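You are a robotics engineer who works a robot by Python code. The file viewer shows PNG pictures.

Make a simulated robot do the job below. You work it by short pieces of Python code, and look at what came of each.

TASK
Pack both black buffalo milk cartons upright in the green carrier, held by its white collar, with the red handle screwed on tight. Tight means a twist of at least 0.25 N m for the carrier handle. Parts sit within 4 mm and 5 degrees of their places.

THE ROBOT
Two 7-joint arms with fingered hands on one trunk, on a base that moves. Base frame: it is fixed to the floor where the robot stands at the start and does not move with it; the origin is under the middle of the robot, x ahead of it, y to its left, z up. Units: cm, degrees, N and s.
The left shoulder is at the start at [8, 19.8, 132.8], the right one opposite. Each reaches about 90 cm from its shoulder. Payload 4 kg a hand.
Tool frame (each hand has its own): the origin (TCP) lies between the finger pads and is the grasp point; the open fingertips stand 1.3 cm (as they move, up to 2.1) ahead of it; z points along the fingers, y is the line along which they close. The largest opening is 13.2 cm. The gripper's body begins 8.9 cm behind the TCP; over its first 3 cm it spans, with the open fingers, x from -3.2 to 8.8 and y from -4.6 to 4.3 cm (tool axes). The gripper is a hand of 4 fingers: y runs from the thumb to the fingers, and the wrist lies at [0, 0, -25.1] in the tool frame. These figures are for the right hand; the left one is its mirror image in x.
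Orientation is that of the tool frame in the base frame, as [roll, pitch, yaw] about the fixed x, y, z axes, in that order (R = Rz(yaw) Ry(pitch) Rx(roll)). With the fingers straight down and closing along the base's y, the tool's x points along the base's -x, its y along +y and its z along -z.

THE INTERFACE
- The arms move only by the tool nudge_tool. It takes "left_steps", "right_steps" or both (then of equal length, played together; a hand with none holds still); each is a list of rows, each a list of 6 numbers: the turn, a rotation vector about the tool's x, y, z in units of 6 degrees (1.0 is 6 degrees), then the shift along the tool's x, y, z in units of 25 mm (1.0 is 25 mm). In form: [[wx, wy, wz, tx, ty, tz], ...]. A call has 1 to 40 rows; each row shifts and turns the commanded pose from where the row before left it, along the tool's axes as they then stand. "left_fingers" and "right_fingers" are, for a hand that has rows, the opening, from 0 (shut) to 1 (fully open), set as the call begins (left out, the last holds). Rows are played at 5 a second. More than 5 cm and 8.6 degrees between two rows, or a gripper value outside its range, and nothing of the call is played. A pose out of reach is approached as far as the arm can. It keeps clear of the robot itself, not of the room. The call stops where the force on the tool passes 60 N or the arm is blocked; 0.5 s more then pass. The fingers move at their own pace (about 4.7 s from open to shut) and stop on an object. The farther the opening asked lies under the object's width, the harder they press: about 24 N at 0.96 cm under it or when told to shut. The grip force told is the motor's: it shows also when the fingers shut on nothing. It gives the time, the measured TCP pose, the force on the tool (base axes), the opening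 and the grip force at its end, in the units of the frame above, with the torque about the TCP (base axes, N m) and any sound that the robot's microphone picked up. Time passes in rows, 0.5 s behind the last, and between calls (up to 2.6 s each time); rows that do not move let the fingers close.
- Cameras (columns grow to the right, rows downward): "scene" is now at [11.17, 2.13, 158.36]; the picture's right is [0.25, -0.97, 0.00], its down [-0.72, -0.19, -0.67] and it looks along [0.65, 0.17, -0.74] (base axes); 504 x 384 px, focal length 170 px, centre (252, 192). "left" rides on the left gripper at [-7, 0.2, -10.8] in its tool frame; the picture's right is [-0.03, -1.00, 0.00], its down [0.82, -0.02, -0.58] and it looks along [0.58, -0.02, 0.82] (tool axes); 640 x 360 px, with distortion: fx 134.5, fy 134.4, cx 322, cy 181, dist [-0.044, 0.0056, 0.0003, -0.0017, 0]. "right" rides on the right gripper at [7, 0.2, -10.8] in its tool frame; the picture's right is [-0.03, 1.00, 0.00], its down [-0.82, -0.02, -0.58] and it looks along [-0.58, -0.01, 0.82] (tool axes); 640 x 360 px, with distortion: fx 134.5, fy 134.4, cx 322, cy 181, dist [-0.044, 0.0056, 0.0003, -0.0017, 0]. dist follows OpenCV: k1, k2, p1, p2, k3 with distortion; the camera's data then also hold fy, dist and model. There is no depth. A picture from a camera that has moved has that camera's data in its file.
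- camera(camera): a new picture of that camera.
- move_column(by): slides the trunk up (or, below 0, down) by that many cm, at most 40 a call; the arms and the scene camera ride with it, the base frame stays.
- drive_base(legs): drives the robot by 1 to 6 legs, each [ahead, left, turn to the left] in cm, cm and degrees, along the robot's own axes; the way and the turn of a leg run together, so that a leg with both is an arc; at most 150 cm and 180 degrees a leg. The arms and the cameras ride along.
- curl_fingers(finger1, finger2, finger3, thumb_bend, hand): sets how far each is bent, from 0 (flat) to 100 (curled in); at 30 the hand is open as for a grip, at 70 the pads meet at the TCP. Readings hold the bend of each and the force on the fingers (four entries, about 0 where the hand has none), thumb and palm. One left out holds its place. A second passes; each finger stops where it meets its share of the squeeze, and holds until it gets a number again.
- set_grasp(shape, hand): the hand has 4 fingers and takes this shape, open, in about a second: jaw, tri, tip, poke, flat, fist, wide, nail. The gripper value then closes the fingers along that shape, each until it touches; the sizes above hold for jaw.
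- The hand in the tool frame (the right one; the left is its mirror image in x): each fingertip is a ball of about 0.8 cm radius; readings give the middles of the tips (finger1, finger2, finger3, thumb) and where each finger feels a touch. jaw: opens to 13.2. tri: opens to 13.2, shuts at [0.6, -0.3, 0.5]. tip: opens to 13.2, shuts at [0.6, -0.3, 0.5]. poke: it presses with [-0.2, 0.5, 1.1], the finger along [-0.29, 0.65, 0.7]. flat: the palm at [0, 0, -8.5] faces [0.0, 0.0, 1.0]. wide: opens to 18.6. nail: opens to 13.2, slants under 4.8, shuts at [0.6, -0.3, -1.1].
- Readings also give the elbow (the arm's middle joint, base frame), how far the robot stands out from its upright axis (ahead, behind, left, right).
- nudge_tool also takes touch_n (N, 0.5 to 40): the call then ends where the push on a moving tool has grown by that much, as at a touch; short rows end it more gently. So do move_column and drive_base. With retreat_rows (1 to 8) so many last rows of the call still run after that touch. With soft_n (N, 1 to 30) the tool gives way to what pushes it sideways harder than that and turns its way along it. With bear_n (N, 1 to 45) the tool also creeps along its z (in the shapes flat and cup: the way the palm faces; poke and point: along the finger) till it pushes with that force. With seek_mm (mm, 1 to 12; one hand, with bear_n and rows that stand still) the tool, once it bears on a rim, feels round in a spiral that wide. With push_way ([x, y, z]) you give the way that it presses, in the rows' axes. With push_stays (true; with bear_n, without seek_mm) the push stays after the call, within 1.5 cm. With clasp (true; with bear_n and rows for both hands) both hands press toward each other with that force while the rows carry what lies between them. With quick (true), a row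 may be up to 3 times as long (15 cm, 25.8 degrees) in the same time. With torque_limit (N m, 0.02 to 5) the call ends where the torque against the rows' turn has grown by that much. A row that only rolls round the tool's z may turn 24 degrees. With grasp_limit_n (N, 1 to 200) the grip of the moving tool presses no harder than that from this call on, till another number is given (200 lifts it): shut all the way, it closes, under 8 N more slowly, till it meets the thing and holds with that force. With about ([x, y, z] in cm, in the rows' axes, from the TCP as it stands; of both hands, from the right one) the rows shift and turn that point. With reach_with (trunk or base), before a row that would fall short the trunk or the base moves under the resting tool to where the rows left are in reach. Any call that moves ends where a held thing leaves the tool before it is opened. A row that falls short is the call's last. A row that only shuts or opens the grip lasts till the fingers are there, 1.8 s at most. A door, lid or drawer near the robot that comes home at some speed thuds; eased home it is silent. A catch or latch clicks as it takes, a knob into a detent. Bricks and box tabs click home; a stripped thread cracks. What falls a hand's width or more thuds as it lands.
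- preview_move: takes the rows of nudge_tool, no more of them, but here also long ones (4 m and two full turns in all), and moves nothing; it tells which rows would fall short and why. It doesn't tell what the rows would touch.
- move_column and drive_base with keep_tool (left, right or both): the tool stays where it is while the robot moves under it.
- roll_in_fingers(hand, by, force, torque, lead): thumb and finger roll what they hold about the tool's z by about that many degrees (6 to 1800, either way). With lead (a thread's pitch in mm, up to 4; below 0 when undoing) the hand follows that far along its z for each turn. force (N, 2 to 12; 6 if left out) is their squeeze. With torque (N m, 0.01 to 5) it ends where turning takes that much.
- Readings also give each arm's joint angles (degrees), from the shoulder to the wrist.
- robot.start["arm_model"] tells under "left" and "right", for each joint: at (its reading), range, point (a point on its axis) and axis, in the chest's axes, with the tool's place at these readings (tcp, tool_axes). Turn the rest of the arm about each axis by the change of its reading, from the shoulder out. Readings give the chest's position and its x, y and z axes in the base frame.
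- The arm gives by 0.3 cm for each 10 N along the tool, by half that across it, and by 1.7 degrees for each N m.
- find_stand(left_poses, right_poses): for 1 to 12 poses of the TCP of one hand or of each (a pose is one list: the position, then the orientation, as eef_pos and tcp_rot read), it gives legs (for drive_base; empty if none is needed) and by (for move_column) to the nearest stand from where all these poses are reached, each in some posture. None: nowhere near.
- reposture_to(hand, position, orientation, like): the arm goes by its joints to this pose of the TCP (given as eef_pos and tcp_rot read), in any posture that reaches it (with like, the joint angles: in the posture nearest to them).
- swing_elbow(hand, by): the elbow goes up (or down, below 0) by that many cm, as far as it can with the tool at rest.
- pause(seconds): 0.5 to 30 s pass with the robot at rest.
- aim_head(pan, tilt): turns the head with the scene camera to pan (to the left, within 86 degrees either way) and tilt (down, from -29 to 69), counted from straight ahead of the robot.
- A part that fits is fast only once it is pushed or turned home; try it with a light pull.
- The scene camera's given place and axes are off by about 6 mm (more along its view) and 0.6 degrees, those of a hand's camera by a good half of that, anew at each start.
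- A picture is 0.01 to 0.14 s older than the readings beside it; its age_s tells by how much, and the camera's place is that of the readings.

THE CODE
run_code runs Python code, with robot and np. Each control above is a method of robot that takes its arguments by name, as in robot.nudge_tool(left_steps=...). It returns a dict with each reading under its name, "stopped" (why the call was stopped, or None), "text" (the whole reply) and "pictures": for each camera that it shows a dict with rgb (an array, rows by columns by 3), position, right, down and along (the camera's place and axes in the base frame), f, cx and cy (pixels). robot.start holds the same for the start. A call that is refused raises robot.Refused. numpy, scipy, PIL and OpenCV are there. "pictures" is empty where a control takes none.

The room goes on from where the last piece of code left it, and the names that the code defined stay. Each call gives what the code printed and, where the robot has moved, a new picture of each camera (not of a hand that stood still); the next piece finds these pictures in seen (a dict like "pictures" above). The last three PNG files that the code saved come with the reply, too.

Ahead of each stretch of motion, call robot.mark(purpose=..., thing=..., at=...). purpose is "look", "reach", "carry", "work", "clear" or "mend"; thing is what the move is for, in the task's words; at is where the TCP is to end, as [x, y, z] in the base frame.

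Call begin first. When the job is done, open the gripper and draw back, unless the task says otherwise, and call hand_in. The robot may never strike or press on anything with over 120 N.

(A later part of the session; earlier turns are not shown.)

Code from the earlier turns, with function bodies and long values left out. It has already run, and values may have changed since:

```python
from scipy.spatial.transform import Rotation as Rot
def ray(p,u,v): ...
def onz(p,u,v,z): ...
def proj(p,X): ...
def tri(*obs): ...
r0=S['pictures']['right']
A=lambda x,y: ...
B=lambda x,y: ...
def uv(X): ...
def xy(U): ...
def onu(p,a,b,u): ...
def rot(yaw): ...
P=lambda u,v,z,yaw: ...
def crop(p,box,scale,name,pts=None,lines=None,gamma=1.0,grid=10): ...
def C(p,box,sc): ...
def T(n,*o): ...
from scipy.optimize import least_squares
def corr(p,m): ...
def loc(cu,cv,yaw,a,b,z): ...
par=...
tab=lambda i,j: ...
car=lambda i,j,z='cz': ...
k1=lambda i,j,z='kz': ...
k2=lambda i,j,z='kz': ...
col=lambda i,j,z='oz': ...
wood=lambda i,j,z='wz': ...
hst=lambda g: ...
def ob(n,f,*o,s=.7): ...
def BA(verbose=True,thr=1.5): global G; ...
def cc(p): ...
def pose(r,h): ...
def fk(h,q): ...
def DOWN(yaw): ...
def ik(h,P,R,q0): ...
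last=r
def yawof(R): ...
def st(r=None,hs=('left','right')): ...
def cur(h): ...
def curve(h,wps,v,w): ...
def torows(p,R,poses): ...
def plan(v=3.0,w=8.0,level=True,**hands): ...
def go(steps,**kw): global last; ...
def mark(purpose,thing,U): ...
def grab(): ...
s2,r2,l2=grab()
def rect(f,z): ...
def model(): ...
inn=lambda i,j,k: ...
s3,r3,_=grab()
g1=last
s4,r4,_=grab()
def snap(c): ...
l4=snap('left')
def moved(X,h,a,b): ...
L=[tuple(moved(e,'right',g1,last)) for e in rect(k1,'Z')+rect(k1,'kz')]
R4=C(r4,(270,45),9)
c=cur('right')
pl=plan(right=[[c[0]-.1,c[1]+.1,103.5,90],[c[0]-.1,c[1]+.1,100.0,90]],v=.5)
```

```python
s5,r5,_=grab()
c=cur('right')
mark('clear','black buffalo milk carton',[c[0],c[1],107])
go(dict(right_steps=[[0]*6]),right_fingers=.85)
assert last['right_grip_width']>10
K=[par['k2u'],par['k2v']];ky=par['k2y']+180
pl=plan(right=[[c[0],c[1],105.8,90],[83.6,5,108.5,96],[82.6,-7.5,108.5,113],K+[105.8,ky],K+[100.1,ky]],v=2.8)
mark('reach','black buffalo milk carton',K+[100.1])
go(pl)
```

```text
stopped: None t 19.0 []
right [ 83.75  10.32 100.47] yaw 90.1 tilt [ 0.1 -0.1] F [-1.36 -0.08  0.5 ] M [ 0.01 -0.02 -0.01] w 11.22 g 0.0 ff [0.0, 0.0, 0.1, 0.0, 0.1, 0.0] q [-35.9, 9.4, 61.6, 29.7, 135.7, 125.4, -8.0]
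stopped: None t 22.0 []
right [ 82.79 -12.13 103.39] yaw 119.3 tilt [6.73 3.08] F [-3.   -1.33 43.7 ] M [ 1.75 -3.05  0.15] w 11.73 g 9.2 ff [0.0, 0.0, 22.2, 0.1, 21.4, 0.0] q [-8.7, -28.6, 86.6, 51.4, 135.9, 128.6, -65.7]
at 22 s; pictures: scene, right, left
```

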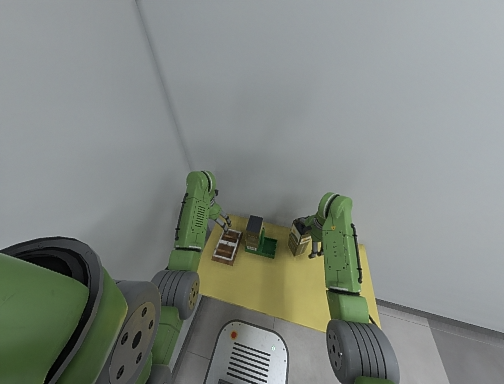

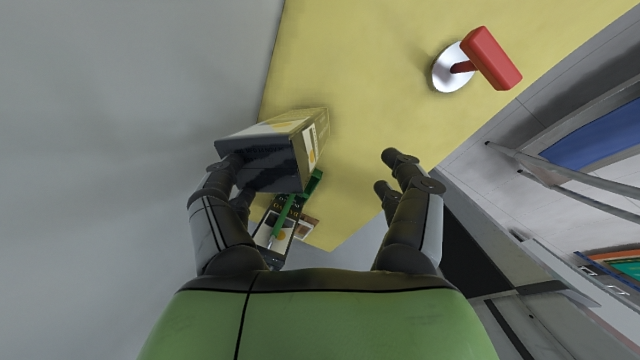

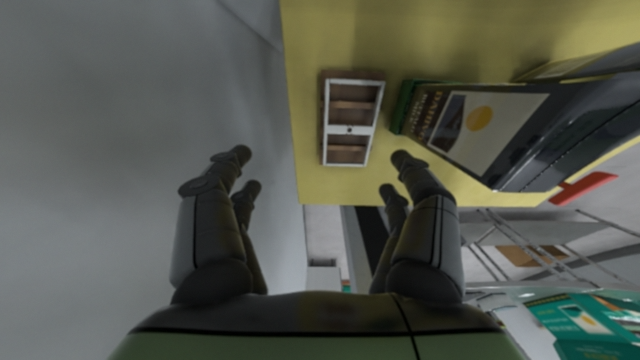

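```python
s6,r6,l6=grab()
print(last['text'])
LL=rect(k2,'kz')+rect(k2,'Z')
crop(cc(r6),(190,80,370,220),6,'a.png',lines=LL,gamma=.6)
crop(cc(s6),(225,200,345,280),9,'b.png',lines=LL,gamma=.6)
crop(cc(s3),(225,200,345,280),9,'c.png',lines=LL,gamma=.6)
p_,R_=pose(last,'right');print([uv(p_+R_.apply(t)) for t in last['right_fingertips']])
```

```text
time_s: 22.0
left_eef_pos: [70.83, 45.91, 102.35]
left_tcp_rot: [-179.9, 0.2, -166.6]
left_ft_force: [0.0, 0.5, -0.3]
left_moment: [0.0, 0.0, -0.01]
left_grip_width: 11.98
left_gripper_force: 0.1
left_shape: jaw
left_bend: [34.0, 34.0, 34.0, 34.0]
left_finger forces: [0.0, 0.0, 0.1, 0.1, 0.0, 0.1]
left_fingertips: [[-1.75, 6.76, 0.66], [1.82, 6.8, 0.6], [1.81, -6.8, 0.55], [-1.79, -6.86, 0.52]]
left_joint angles: [11.5, -27.7, 85.4, 50.5, 127.0, 138.8, -155.0]
left_elbow: [44.35, 32.85, 121.32]
right_eef_pos: [83.32, 7.68, 103.39]
right_tcp_rot: [-172.6, -0.6, -47.2]
right_ft_force: [-2.6, -2.0, 43.7]
right_moment: [2.42, -2.55, 0.15]
right_grip_width: 11.73
right_gripper_force: 9.2
right_shape: jaw
right_bend: [36.0, 36.0, 26.0, 33.0]
right_finger forces: [0.0, 0.0, 22.2, 0.1, 21.4, 0.0]
right_fingertips: [[1.74, 6.38, 0.5], [-1.8, 6.43, 0.66], [-1.81, -7.89, 0.06], [1.97, -7.81, -0.04]]
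right_touch: [-, -, [-1.84, -8.18, 0.63], [1.82, -8.06, 0.63]]
right_joint angles: [-8.7, -28.6, 86.6, 51.4, 135.9, 128.6, -65.7]
right_elbow: [53.45, -5.79, 121.4]
right joints allow a turn about the tool's z of: [260.0, -110.0]
trunk travel left (down, up): [-83.2, 0.8]
robot x, y, heading: [33.82, 8.2, 14.1]
stands out: [57.0, 27.5, 35.4, 27.5]
chest position: [33.04, 8.36, 142.0]
chest axes: [[0.9705, 0.2411, 0.0041], [-0.2411, 0.9705, -0.0008], [-0.0042, -0.0002, 1.0]]
head pan, tilt: [14.6, 47.8]
[array([ 78.18, -16.71, 102.09]), array([ 76.43, -13.64, 101.89]), array([ 88.74,  -6.72, 104.33]), array([ 90.5 , -10.06, 104.46])]
at 22 s; pictures: a.png, b.png, c.png
```

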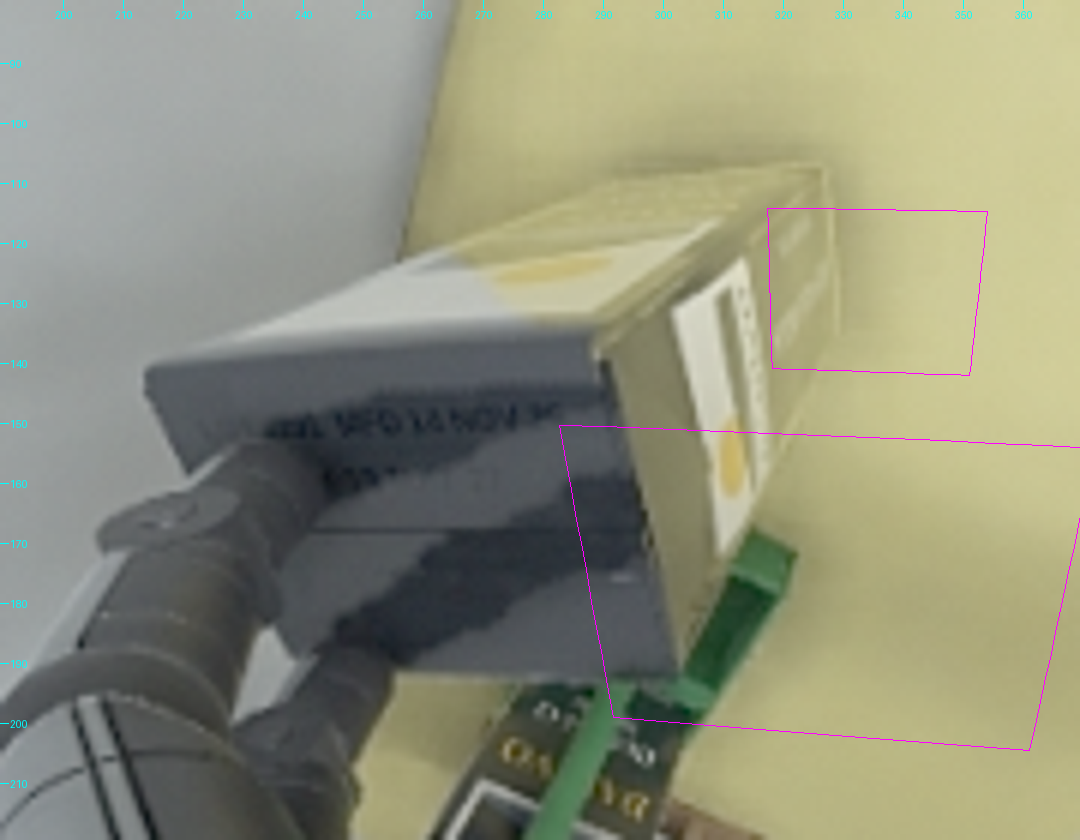

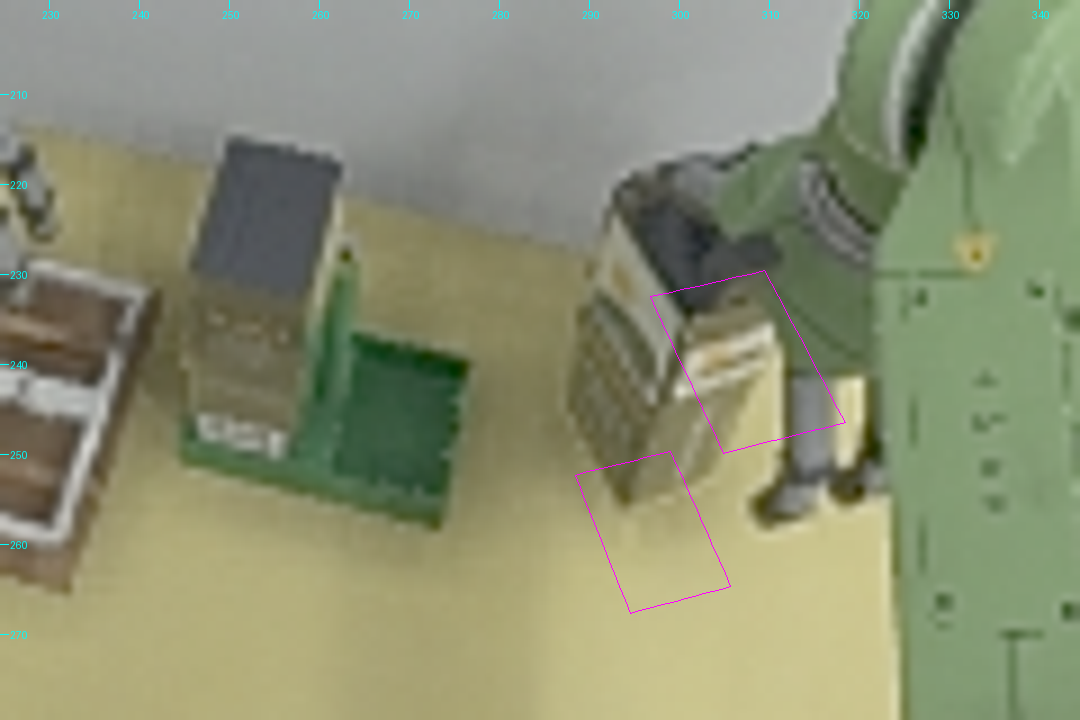

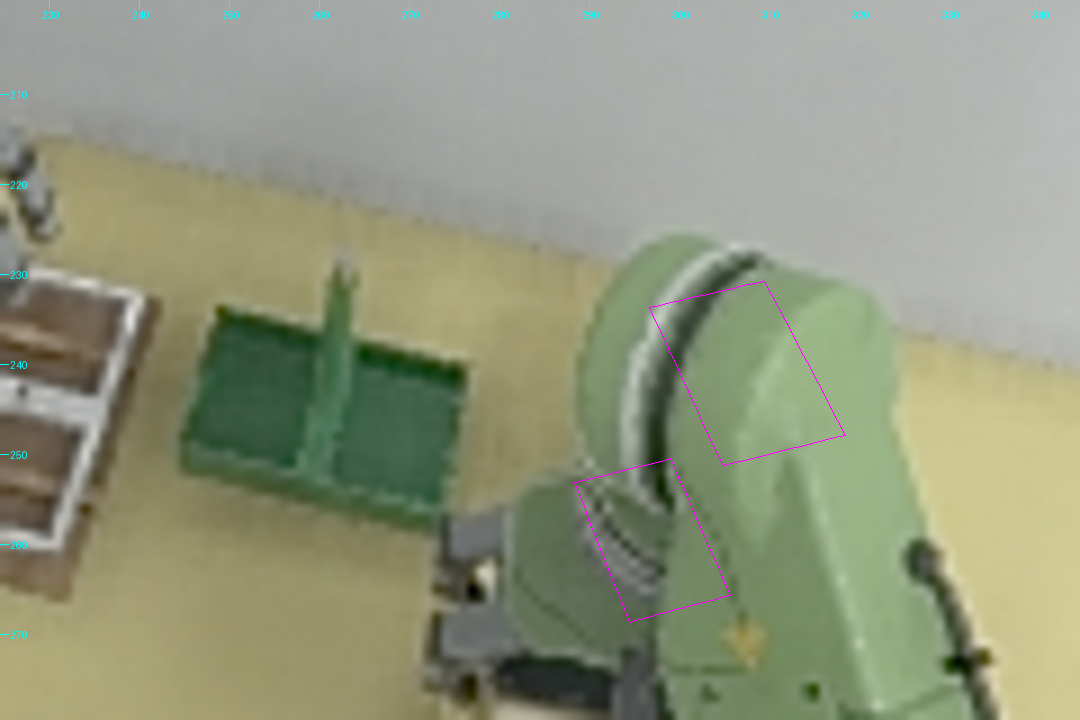

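```python
R6=C(r6,(190,80),6);S6=C(s6,(225,200),9)
H=par['kz']-par['Z']
def fitbox(obs,x0,tilt=True):
    def pt(x,i,j,k):
        R=Rot.from_rotvec(np.radians([x[3],x[4],0]))*Rot.from_euler('z',x[2],degrees=True)
        return xy(np.array([x[0],x[1],x[5]])+R.apply([i*par['ka'],j*par['kb'],k*H]))
    def f(x): return np.r_[np.concatenate([proj(cc(p),pt(x,*ijk))[0]-(a,b) for ijk,(p,a,b) in obs]),(x[3:5])*(.05 if tilt else 50),(x[5]-x0[5])*(2 if tilt else 20)]
    s=least_squares(f,x0);print(s.x,s.fun.round(1));return s.x
o=[((1,-1,1),R6(598,347)),((1,1,1),R6(142,374)),((-1,-1,1),R6(682,680)),((1,-1,0),R6(824,166)),((-1,-1,0),R6(840,338)),((1,1,0),R6(620,176)),((-1,-1,0),S6(624,510)),((-1,1,0),S6(566,405)),((-1,1,1),S6(610,200)),((-1,-1,1),S6(684,322))]
x0=np.array([88,-9,-60,0,0,par['Z']]);fitbox(o,x0);K2=fitbox(o,x0,False)
crop(cc(s5),(225,200,345,280),9,'a.png',lines=LL,gamma=.6)
```

```text
[ 87.51 -10.63 -56.34  -2.27   2.77  83.65] [ 0.2 -0.1  0.9 -0.  -0.6  0.4  0.8 -0.8  0.2 -0.8 -0.6  0.9 -0.2  0.3 -1.  -1.5  0.1 -1.6  1.  -0.8 -0.1  0.1  0.4]
[ 88.33  -9.93 -56.76  -0.01   0.01  83.51] [ 4.1 -1.1  1.5  0.1  1.6 -1.4 -4.1  0.3 -4.4 -0.2 -5.3  2.  -1.7 -1.4 -2.1 -3.4  0.3 -1.6  0.9 -0.1 -0.4  0.4  1.2]
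at 22 s; pictures: a.png
```

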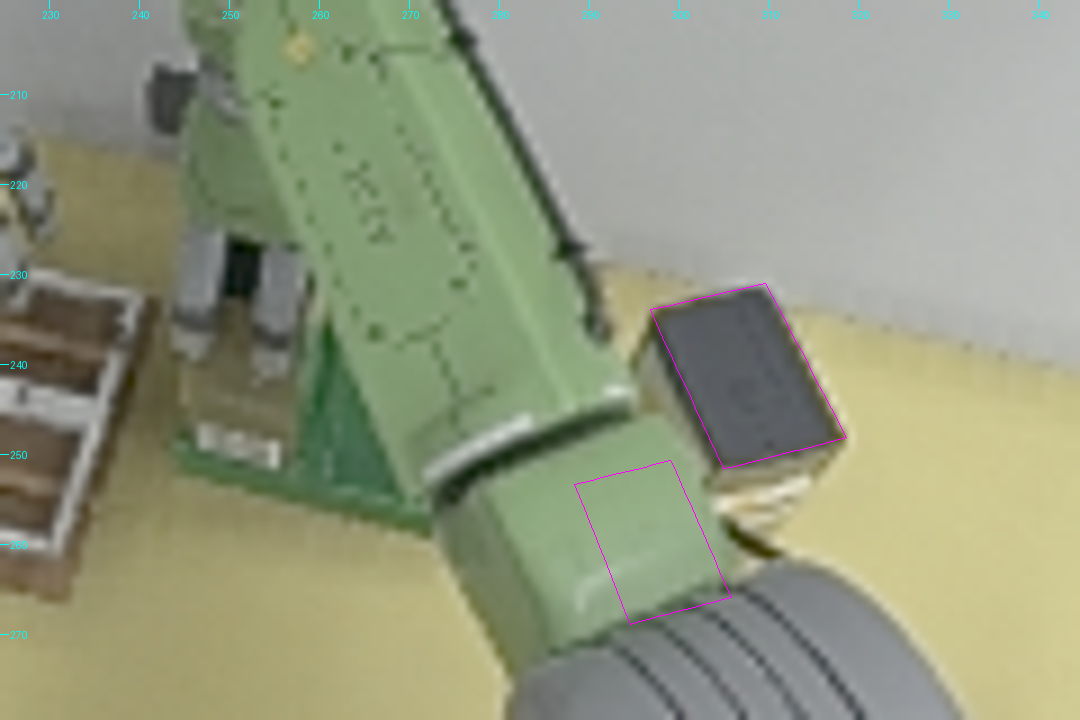

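```python
mark('mend','black buffalo milk carton',K+[106.3])
go(dict(right_steps=[[0,0,0,0,0,-d/2.5] for d in [.6,.6,.6,.5,.4,.4,.4,.4,.4,.5,.7,.7]]+[[0]*6]))
```

```text
stopped: stopped in row 13 (right hand): the held thing left the tool; the commanded pose is now the measured one t 24.7 []
right [ 82.5  -12.11 106.36] yaw 118.7 tilt [-0.22 -0.23] F [-0.22 -0.05  0.  ] M [-0.   -0.01  0.03] w 11.22 g 0.1 ff [0.0, 0.0, 0.0, 0.0, 0.1, 0.1] q [-10.3, -23.0, 94.2, 39.8, 122.5, 144.4, -75.4]
at 25 s; pictures: scene, right, left
```

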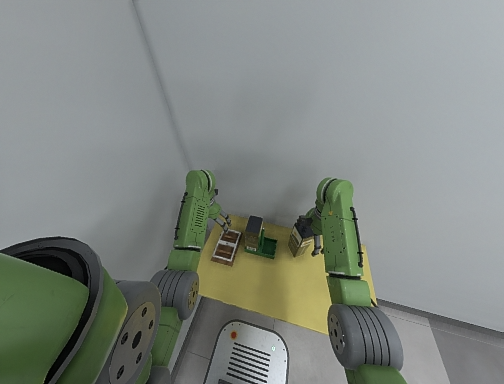

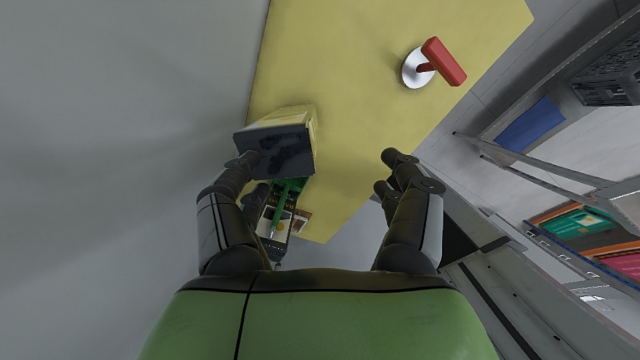

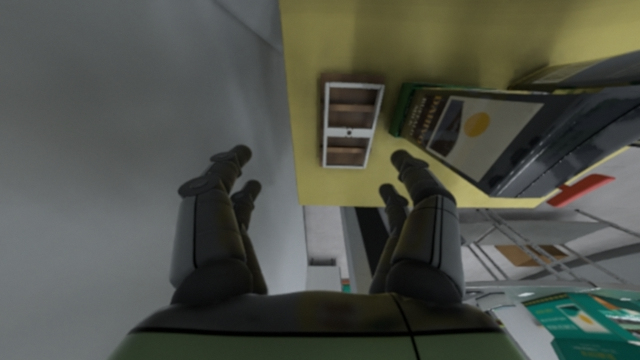

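```python
s7,r7,l7=grab()
def boxl(x):
    out=[]
    for z in (par['Z'],par['kz']):
        c=[loc(x[0],x[1],x[2],i*par['ka'],j*par['kb'],z) for i,j in ((-1,-1),(-1,1),(1,1),(1,-1))];out+=[(c[i],c[(i+1)%4]) for i in range(4)]
    return out
LL=boxl([87.5,-10.63,-56.3])
crop(cc(r7),(215,90,335,200),8,'a.png',lines=LL,gamma=.6)
crop(cc(s7),(205,200,345,280),8,'b.png',lines=LL+model(),gamma=.6)
crop(cc(r7),(390,25,480,100),10,'c.png',gamma=.8,pts=[hst(par)])
```

```text
at 25 s; pictures: a.png, b.png, c.png
```

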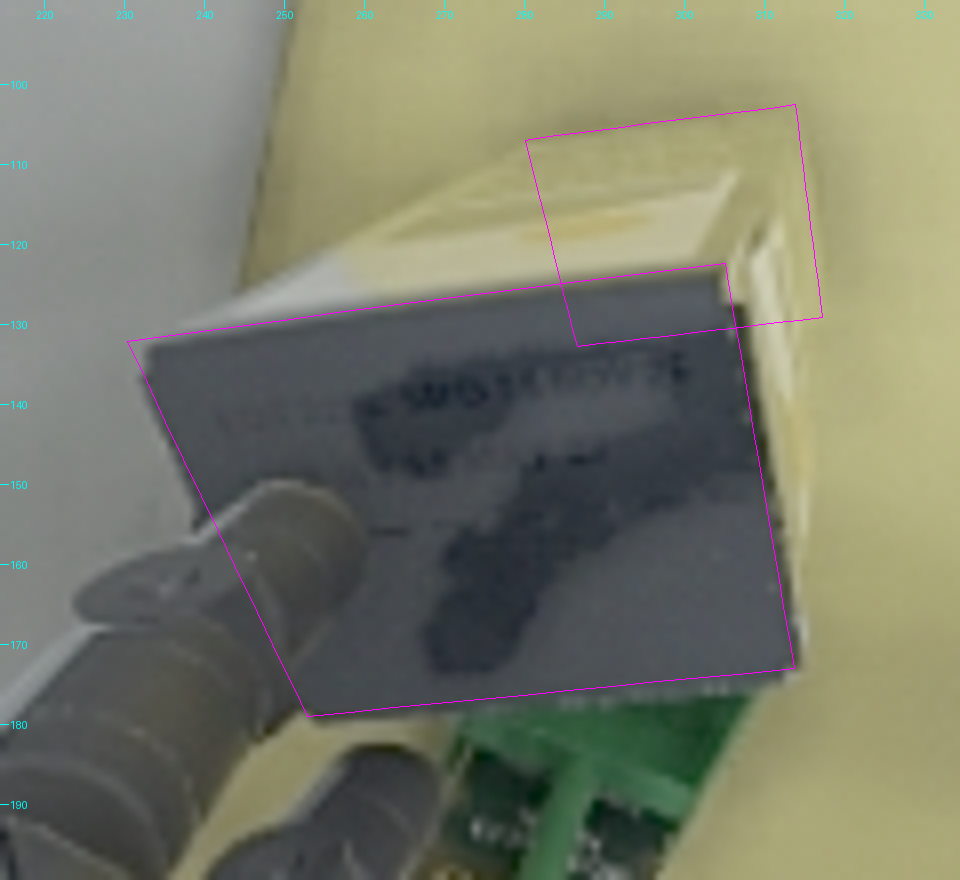

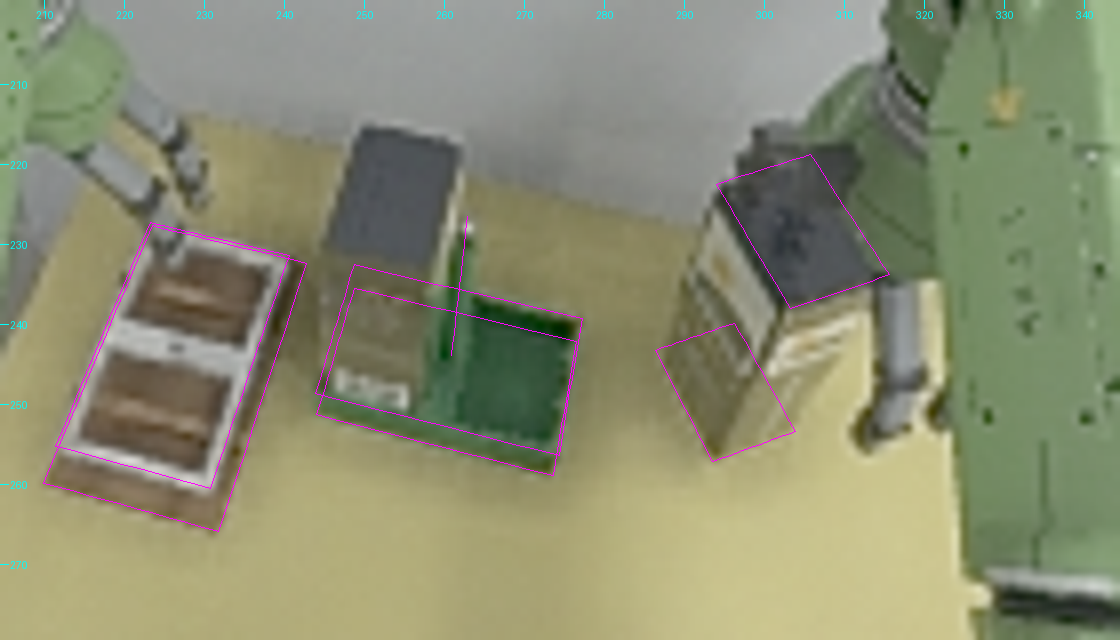

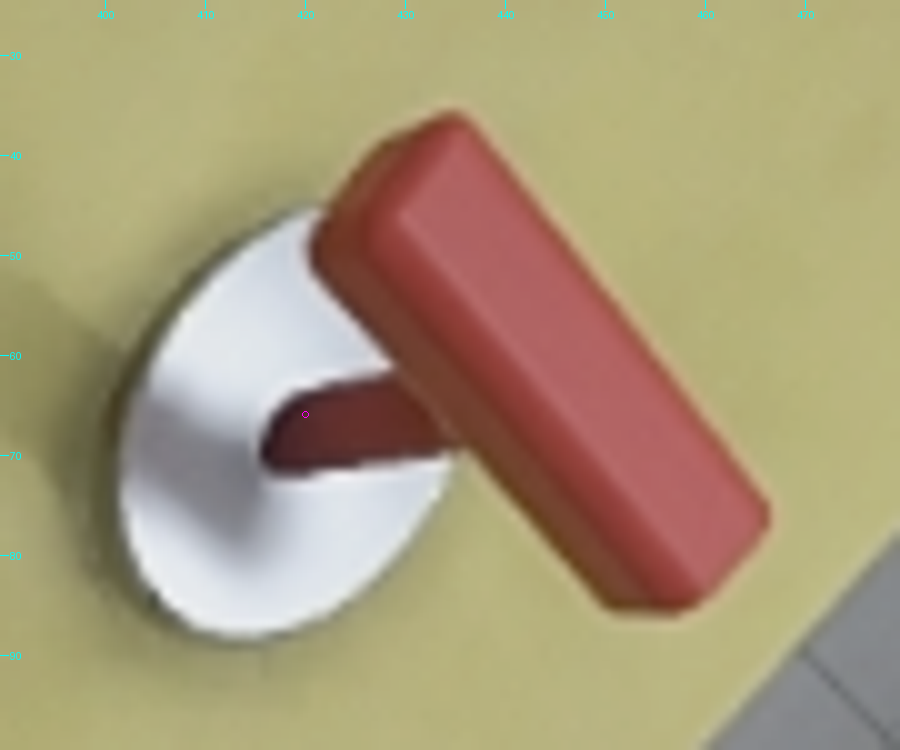

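```python
R7=C(r7,(215,90),8)
K2=fitbox([((1,-1,1),R7(728,270)),((1,1,1),R7(133,350)),((-1,-1,1),R7(804,680)),((-1,1,1),R7(310,727))],np.array([87.5,-10.6,-56,0,0,par['Z']]),False)
K=list(K2[:2]);ky=K2[2]+180
mark('mend','black buffalo milk carton',K+[100.1])
go(plan(right=[K+[105.8,ky]],v=2))
go(plan(right=[K+[105,ky],K+[100.1,ky]],v=.6),touch_n=4)
```

```text
[ 87.4  -10.55 -56.14   0.     0.    83.46] [ 0.1  0.3  0.1  0.2 -0.7 -0.6  0.4 -0.4  0.   0.   0.3]
stopped: None t 25.9 []
right [ 87.48 -10.47 105.99] yaw 123.9 tilt [-0.14 -0.33] F [-0.7  -0.76  0.7 ] M [ 0.04 -0.05 -0.01] w 11.22 g 0.1 ff [0.1, 0.1, 0.0, 0.0, 0.0, 0.2] q [-11.2, -6.1, 83.0, 32.1, 125.7, 140.2, -76.5]
stopped: None t 29.4 []
right [ 87.35 -10.48 100.09] yaw 123.7 tilt [0.22 0.39] F [-0.92 -0.4   0.4 ] M [ 0.04 -0.01  0.  ] w 11.22 g 0.1 ff [0.0, 0.1, 0.0, 0.0, 0.0, 0.0] q [-10.8, -7.3, 73.0, 38.3, 133.2, 130.2, -69.8]
at 29 s; pictures: scene, right
```

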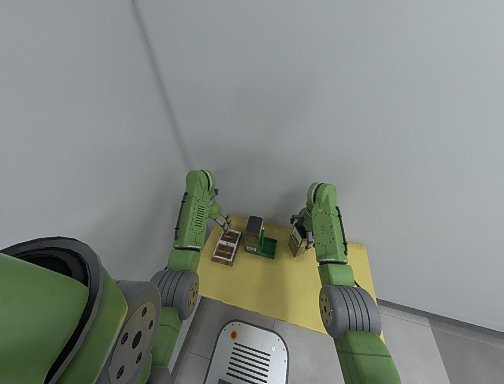

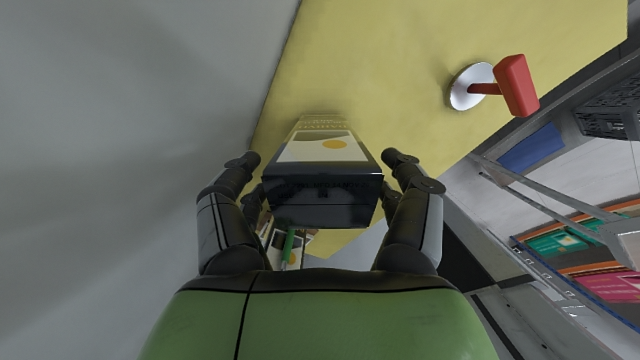

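```python
s8,r8,_=grab()
mark('reach','black buffalo milk carton',K+[100.1])
go(dict(right_steps=[[0]*6]),right_fingers=.45,grasp_limit_n=20)
g2=last
assert 7<last['right_grip_width']<7.7 and last['right_gripper_force']>15
mark('carry','black buffalo milk carton',[83.8,2.4,100.5])
go(plan(right=[[K[0]-.1,K[1]+.3,103.5,ky-1],[84.6,-3.5,105.2,99],[83.85,0.6,105,90.5],[83.75,2.2,104.3,90]],v=2.0,w=6))
```

```text
stopped: None t 31.2 []
right [ 87.3  -10.52 100.05] yaw 123.7 tilt [0.22 0.39] F [-2.55 -2.47  0.7 ] M [ 0.02  0.01 -0.07] w 7.27 g 20.0 ff [18.3, 18.3, 17.9, 0.0, 16.3, 0.0] q [-10.8, -7.4, 72.9, 38.3, 133.2, 130.2, -69.7]
stopped: None t 34.0 []
right [ 83.81   2.35 104.1 ] yaw 90.6 tilt [-0.2 -0.1] F [ -0.56   0.65 -10.3 ] M [ 0.01 -0.01  0.01] w 7.27 g 20.2 ff [18.0, 17.3, 18.9, 0.0, 16.6, 0.0] q [-27.8, -1.6, 68.5, 43.4, 123.8, 142.8, -28.4]
at 34 s; pictures: scene, right
```

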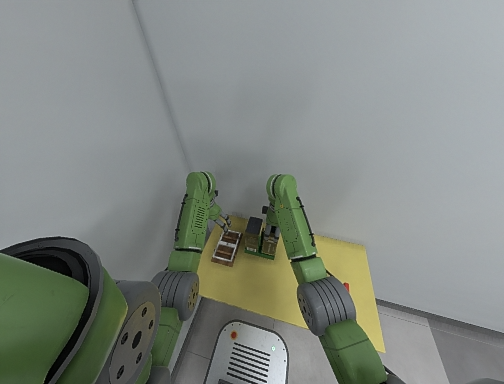

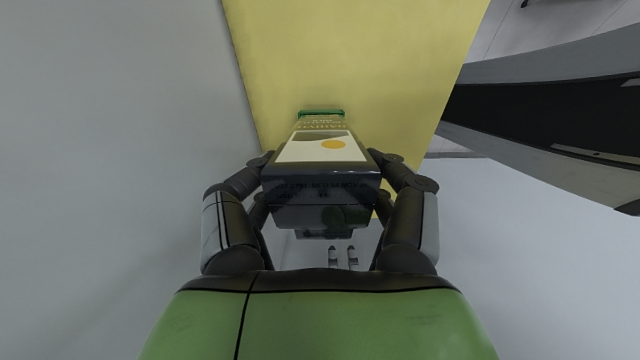

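```python
s9,r9,_=grab()
L=[tuple(moved(e,'right',g2,last)) for e in boxl(K2)]
print([uv(e[0]) for e in L[:4]],np.mean([uv(e[0]) for e in L[:4]],0))
pk=[inn(1,-1,'ib')(par),inn(-1,-1,'ib')(par),inn(-1,-1,'dw')(par),inn(1,-1,'dw')(par)]
crop(cc(r9),(280,90,360,150),12,'a.png',lines=L[:4],gamma=.6,pts=pk)
crop(cc(r9),(280,90,360,150),12,'b.png',gamma=.6)
crop(cc(s9),(205,200,345,280),8,'c.png',lines=L[:4]+model(),gamma=.6)
```

```text
[array([79.87,  5.  , 87.52]), array([87.47,  5.1 , 87.44]), array([87.55, -0.64, 87.47]), array([79.95, -0.74, 87.55])] [83.71  2.18 87.5 ]
at 34 s; pictures: a.png, b.png, c.png
```

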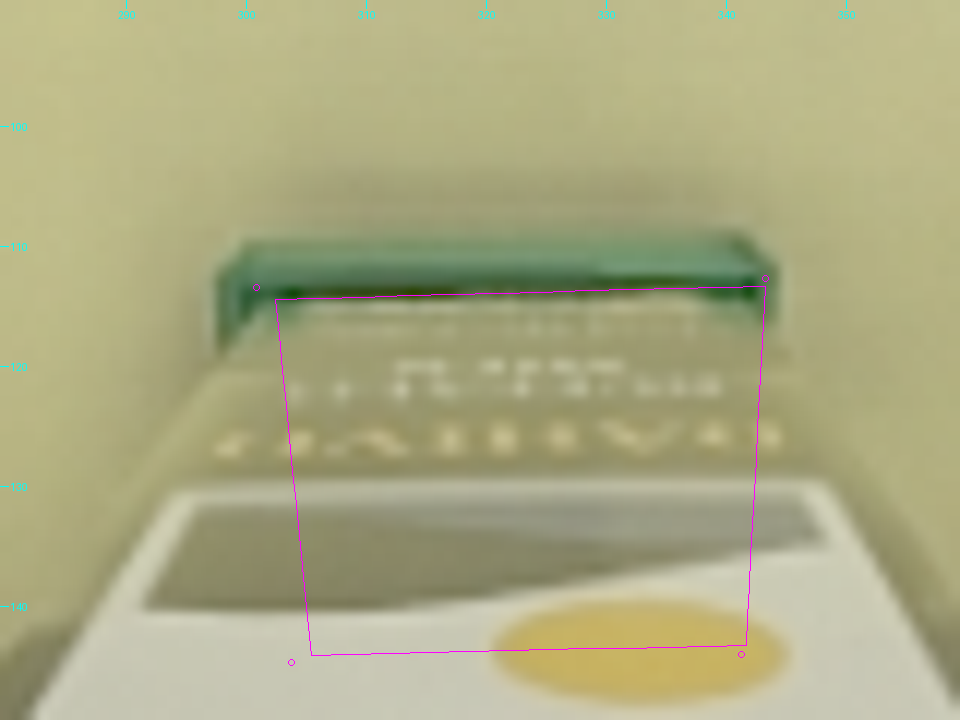

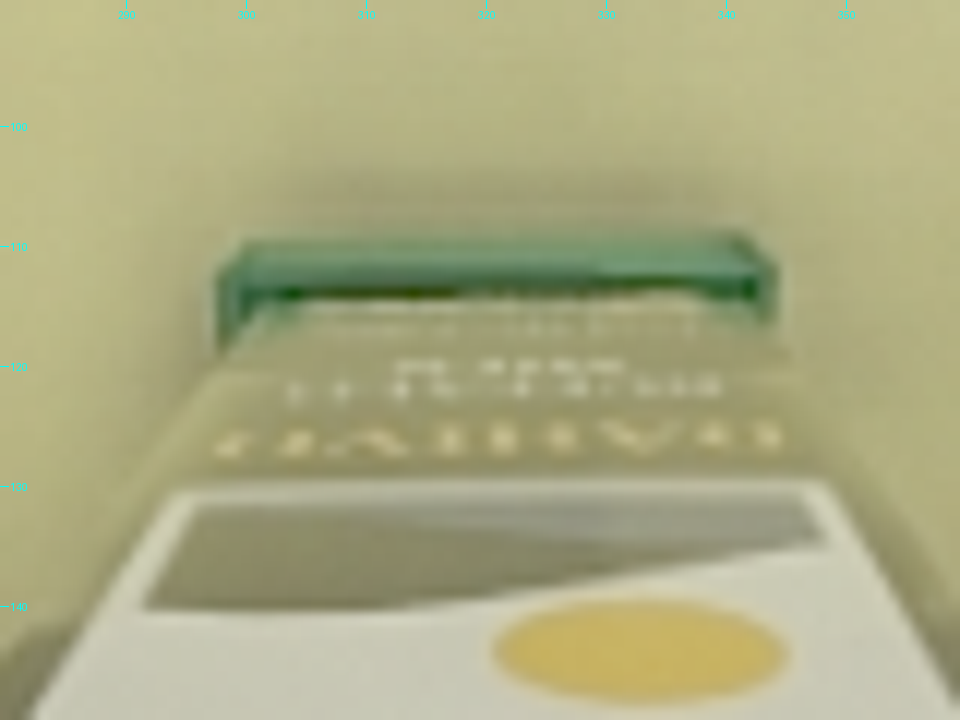

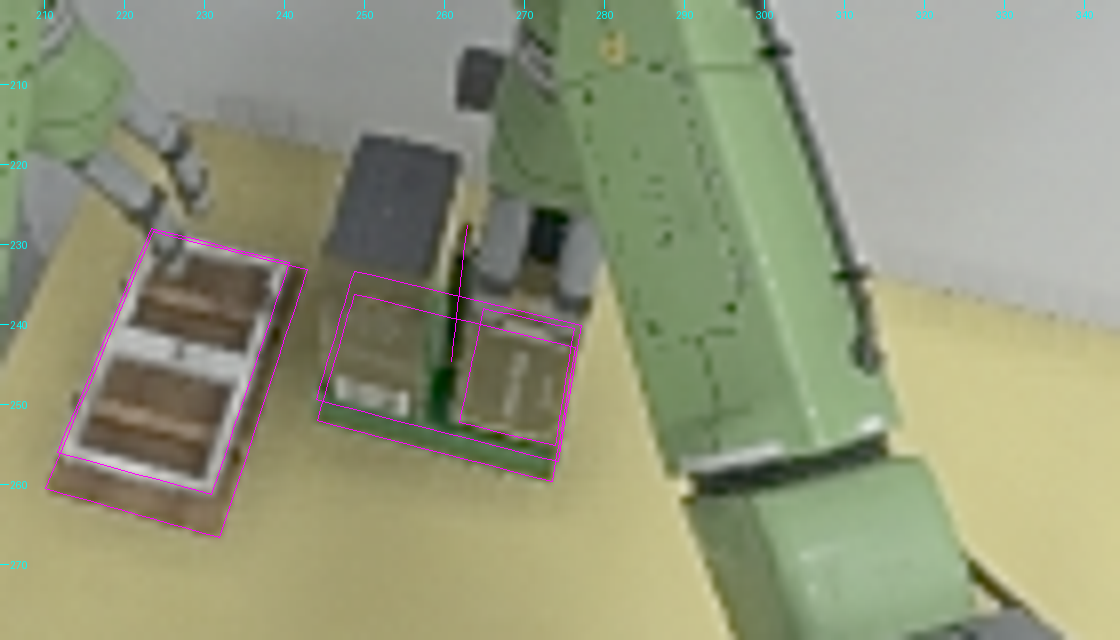

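```python
c=cur('right')
pl=plan(right=[[c[0],c[1]+.13,103.6,90],[c[0],c[1]+.13,99.9,90]],v=.5)
go(pl,touch_n=8)
```

```text
stopped: stopped in row 5 (right hand): the force on the tool changed by as much as was asked; the commanded pose now lies on the row's line, as far along as the tool got t 35.5 []
right [ 83.76   2.38 103.3 ] yaw 89.5 tilt [-0.1 -0.2] F [-0.64  0.77 -7.1 ] M [ 0.   -0.03  0.01] w 7.29 g 20.2 ff [18.2, 17.9, 19.0, 0.0, 16.3, 0.1] q [-27.9, -1.8, 66.7, 44.9, 124.8, 141.4, -26.3]
at 35 s; pictures: scene, right
```

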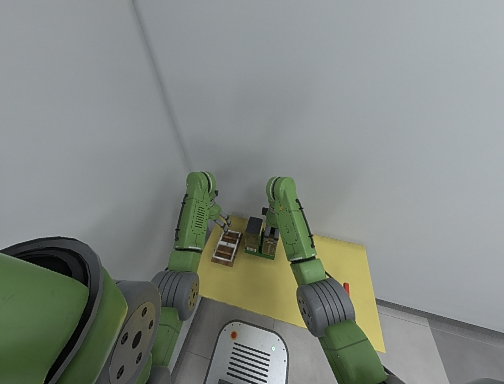

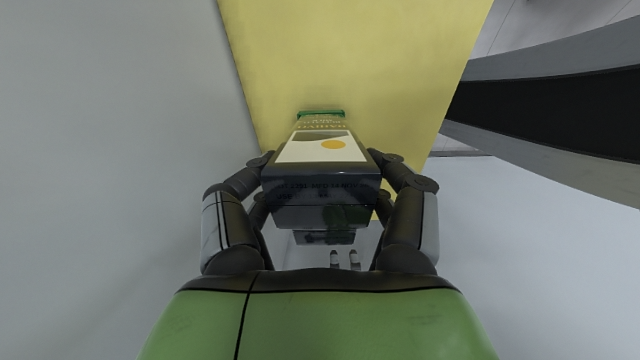

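```python
s10,r10,_=grab()
L=[tuple(moved(e,'right',g2,last)) for e in boxl(K2)]
print([uv(e[0]) for e in L[:4]],np.mean([uv(e[0]) for e in L[:4]],0))
crop(cc(r10),(280,90,360,150),12,'a.png',lines=L[:4],gamma=.6,pts=pk)
crop(cc(r10),(280,90,360,150),12,'b.png',gamma=.6)
crop(cc(s10),(235,205,290,270),14,'c.png',gamma=.6)
print(last['right_touch'],last['right_fingertips'])
```

```text
[array([79.9 ,  5.08, 86.71]), array([87.5 ,  5.04, 86.64]), array([87.46, -0.71, 86.68]), array([79.86, -0.66, 86.75])] [83.68  2.19 86.7 ]
[[1.77, 3.98, 0.49], [-1.76, 4.02, 0.45], [-1.77, -4.04, 0.49], [1.89, -4.07, 0.59]] [[1.81, 4.54, 0.54], [-1.84, 4.49, 0.5], [-1.8, -4.5, 0.49], [1.86, -4.49, 0.47]]
at 35 s; pictures: a.png, b.png, c.png
```

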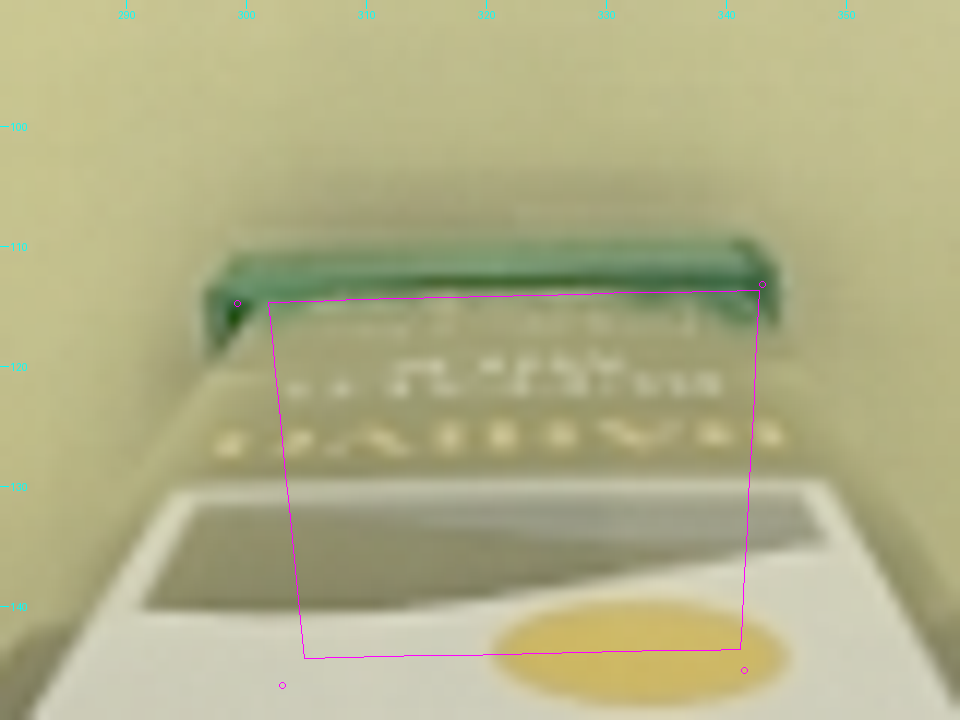

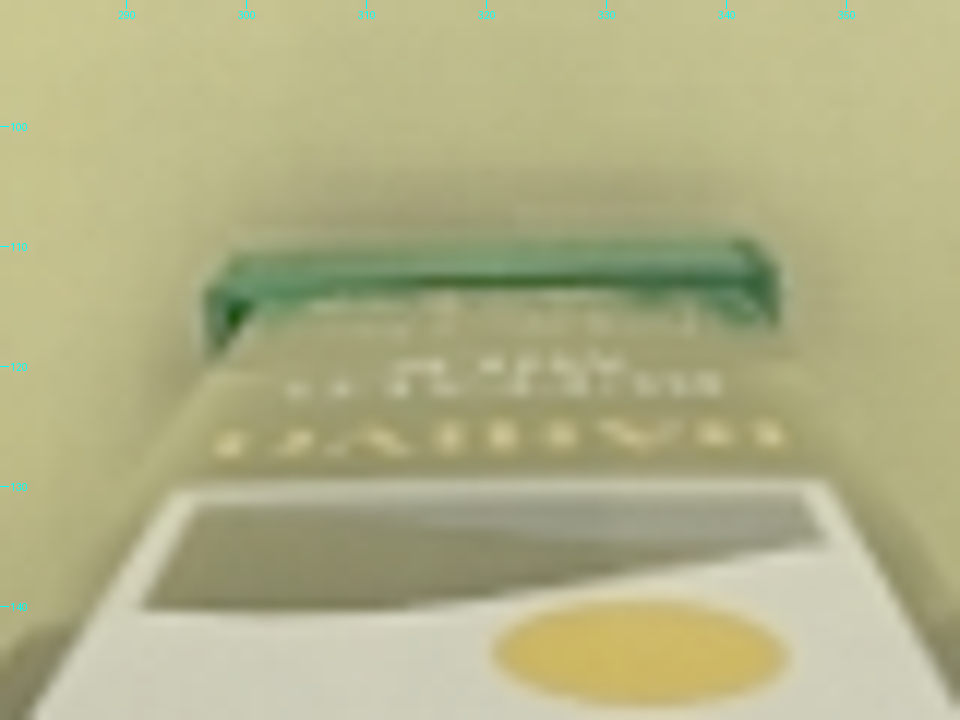

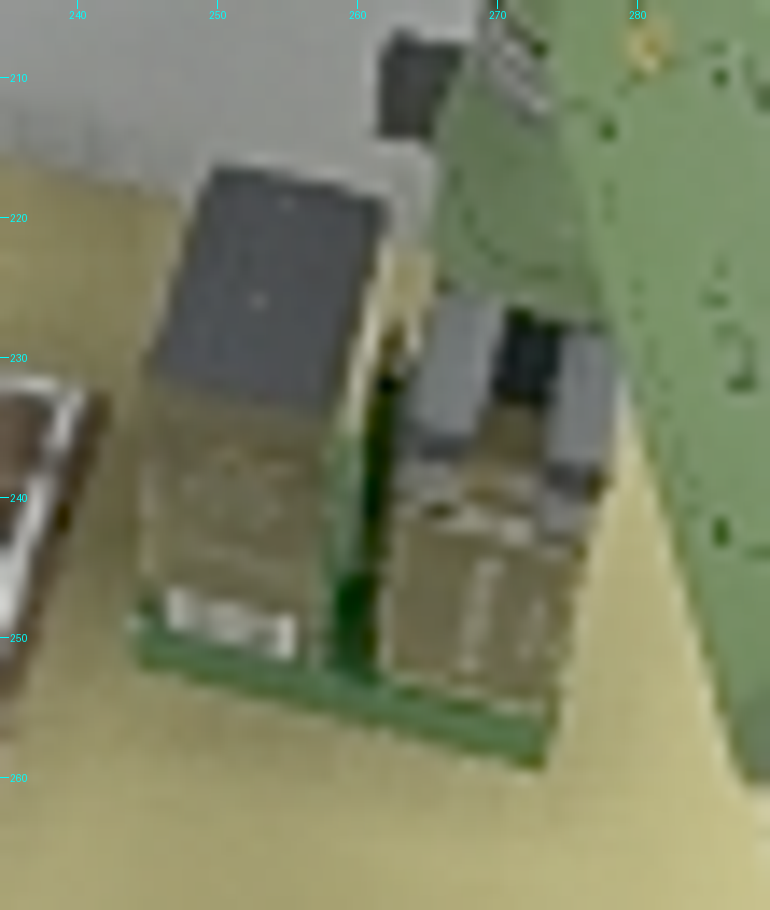

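```python
c=cur('right')
t=[c[0]+.1,c[1]+.19]
pl=plan(right=[t+[103.4,90.1],t+[102.6,90.1],t+[99.9,90.1]],v=.35)
go(pl,touch_n=8)
```

```text
stopped: stopped in row 11 (right hand): the force on the tool changed by as much as was asked; the commanded pose now lies on the row's line, as far along as the tool got t 38.5 []
right [ 83.89   2.59 100.32] yaw 90.1 tilt [-0.2  0.1] F [ 0.05 -0.22 -7.7 ] M [ 0.03 -0.02  0.01] w 7.29 g 19.6 ff [17.9, 17.8, 19.1, 0.0, 16.5, 0.1] q [-27.9, -1.0, 60.7, 47.3, 129.2, 135.9, -22.8]
at 39 s; pictures: scene, right
```

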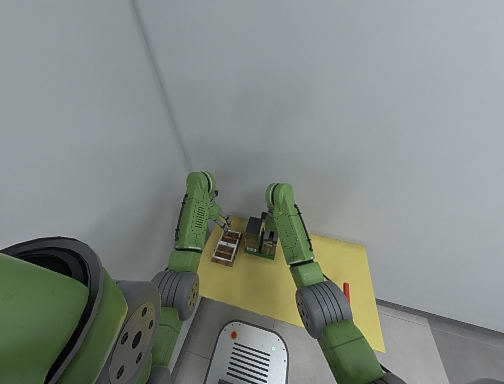

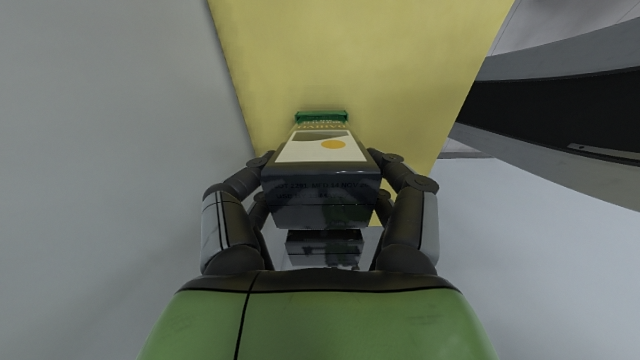

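```python
s11,r11,_=grab()
crop(cc(r2),(135,105,230,185),10,'a.png',gamma=.8,pts=[hst(par)])
crop(cc(r8),(440,45,550,125),10,'b.png',gamma=.8,pts=[hst(par)])
crop(cc(r0),(275,225,325,275),16,'c.png',gamma=.8,pts=[hst(par)])
```

```text
at 39 s; pictures: a.png, b.png, c.png
```

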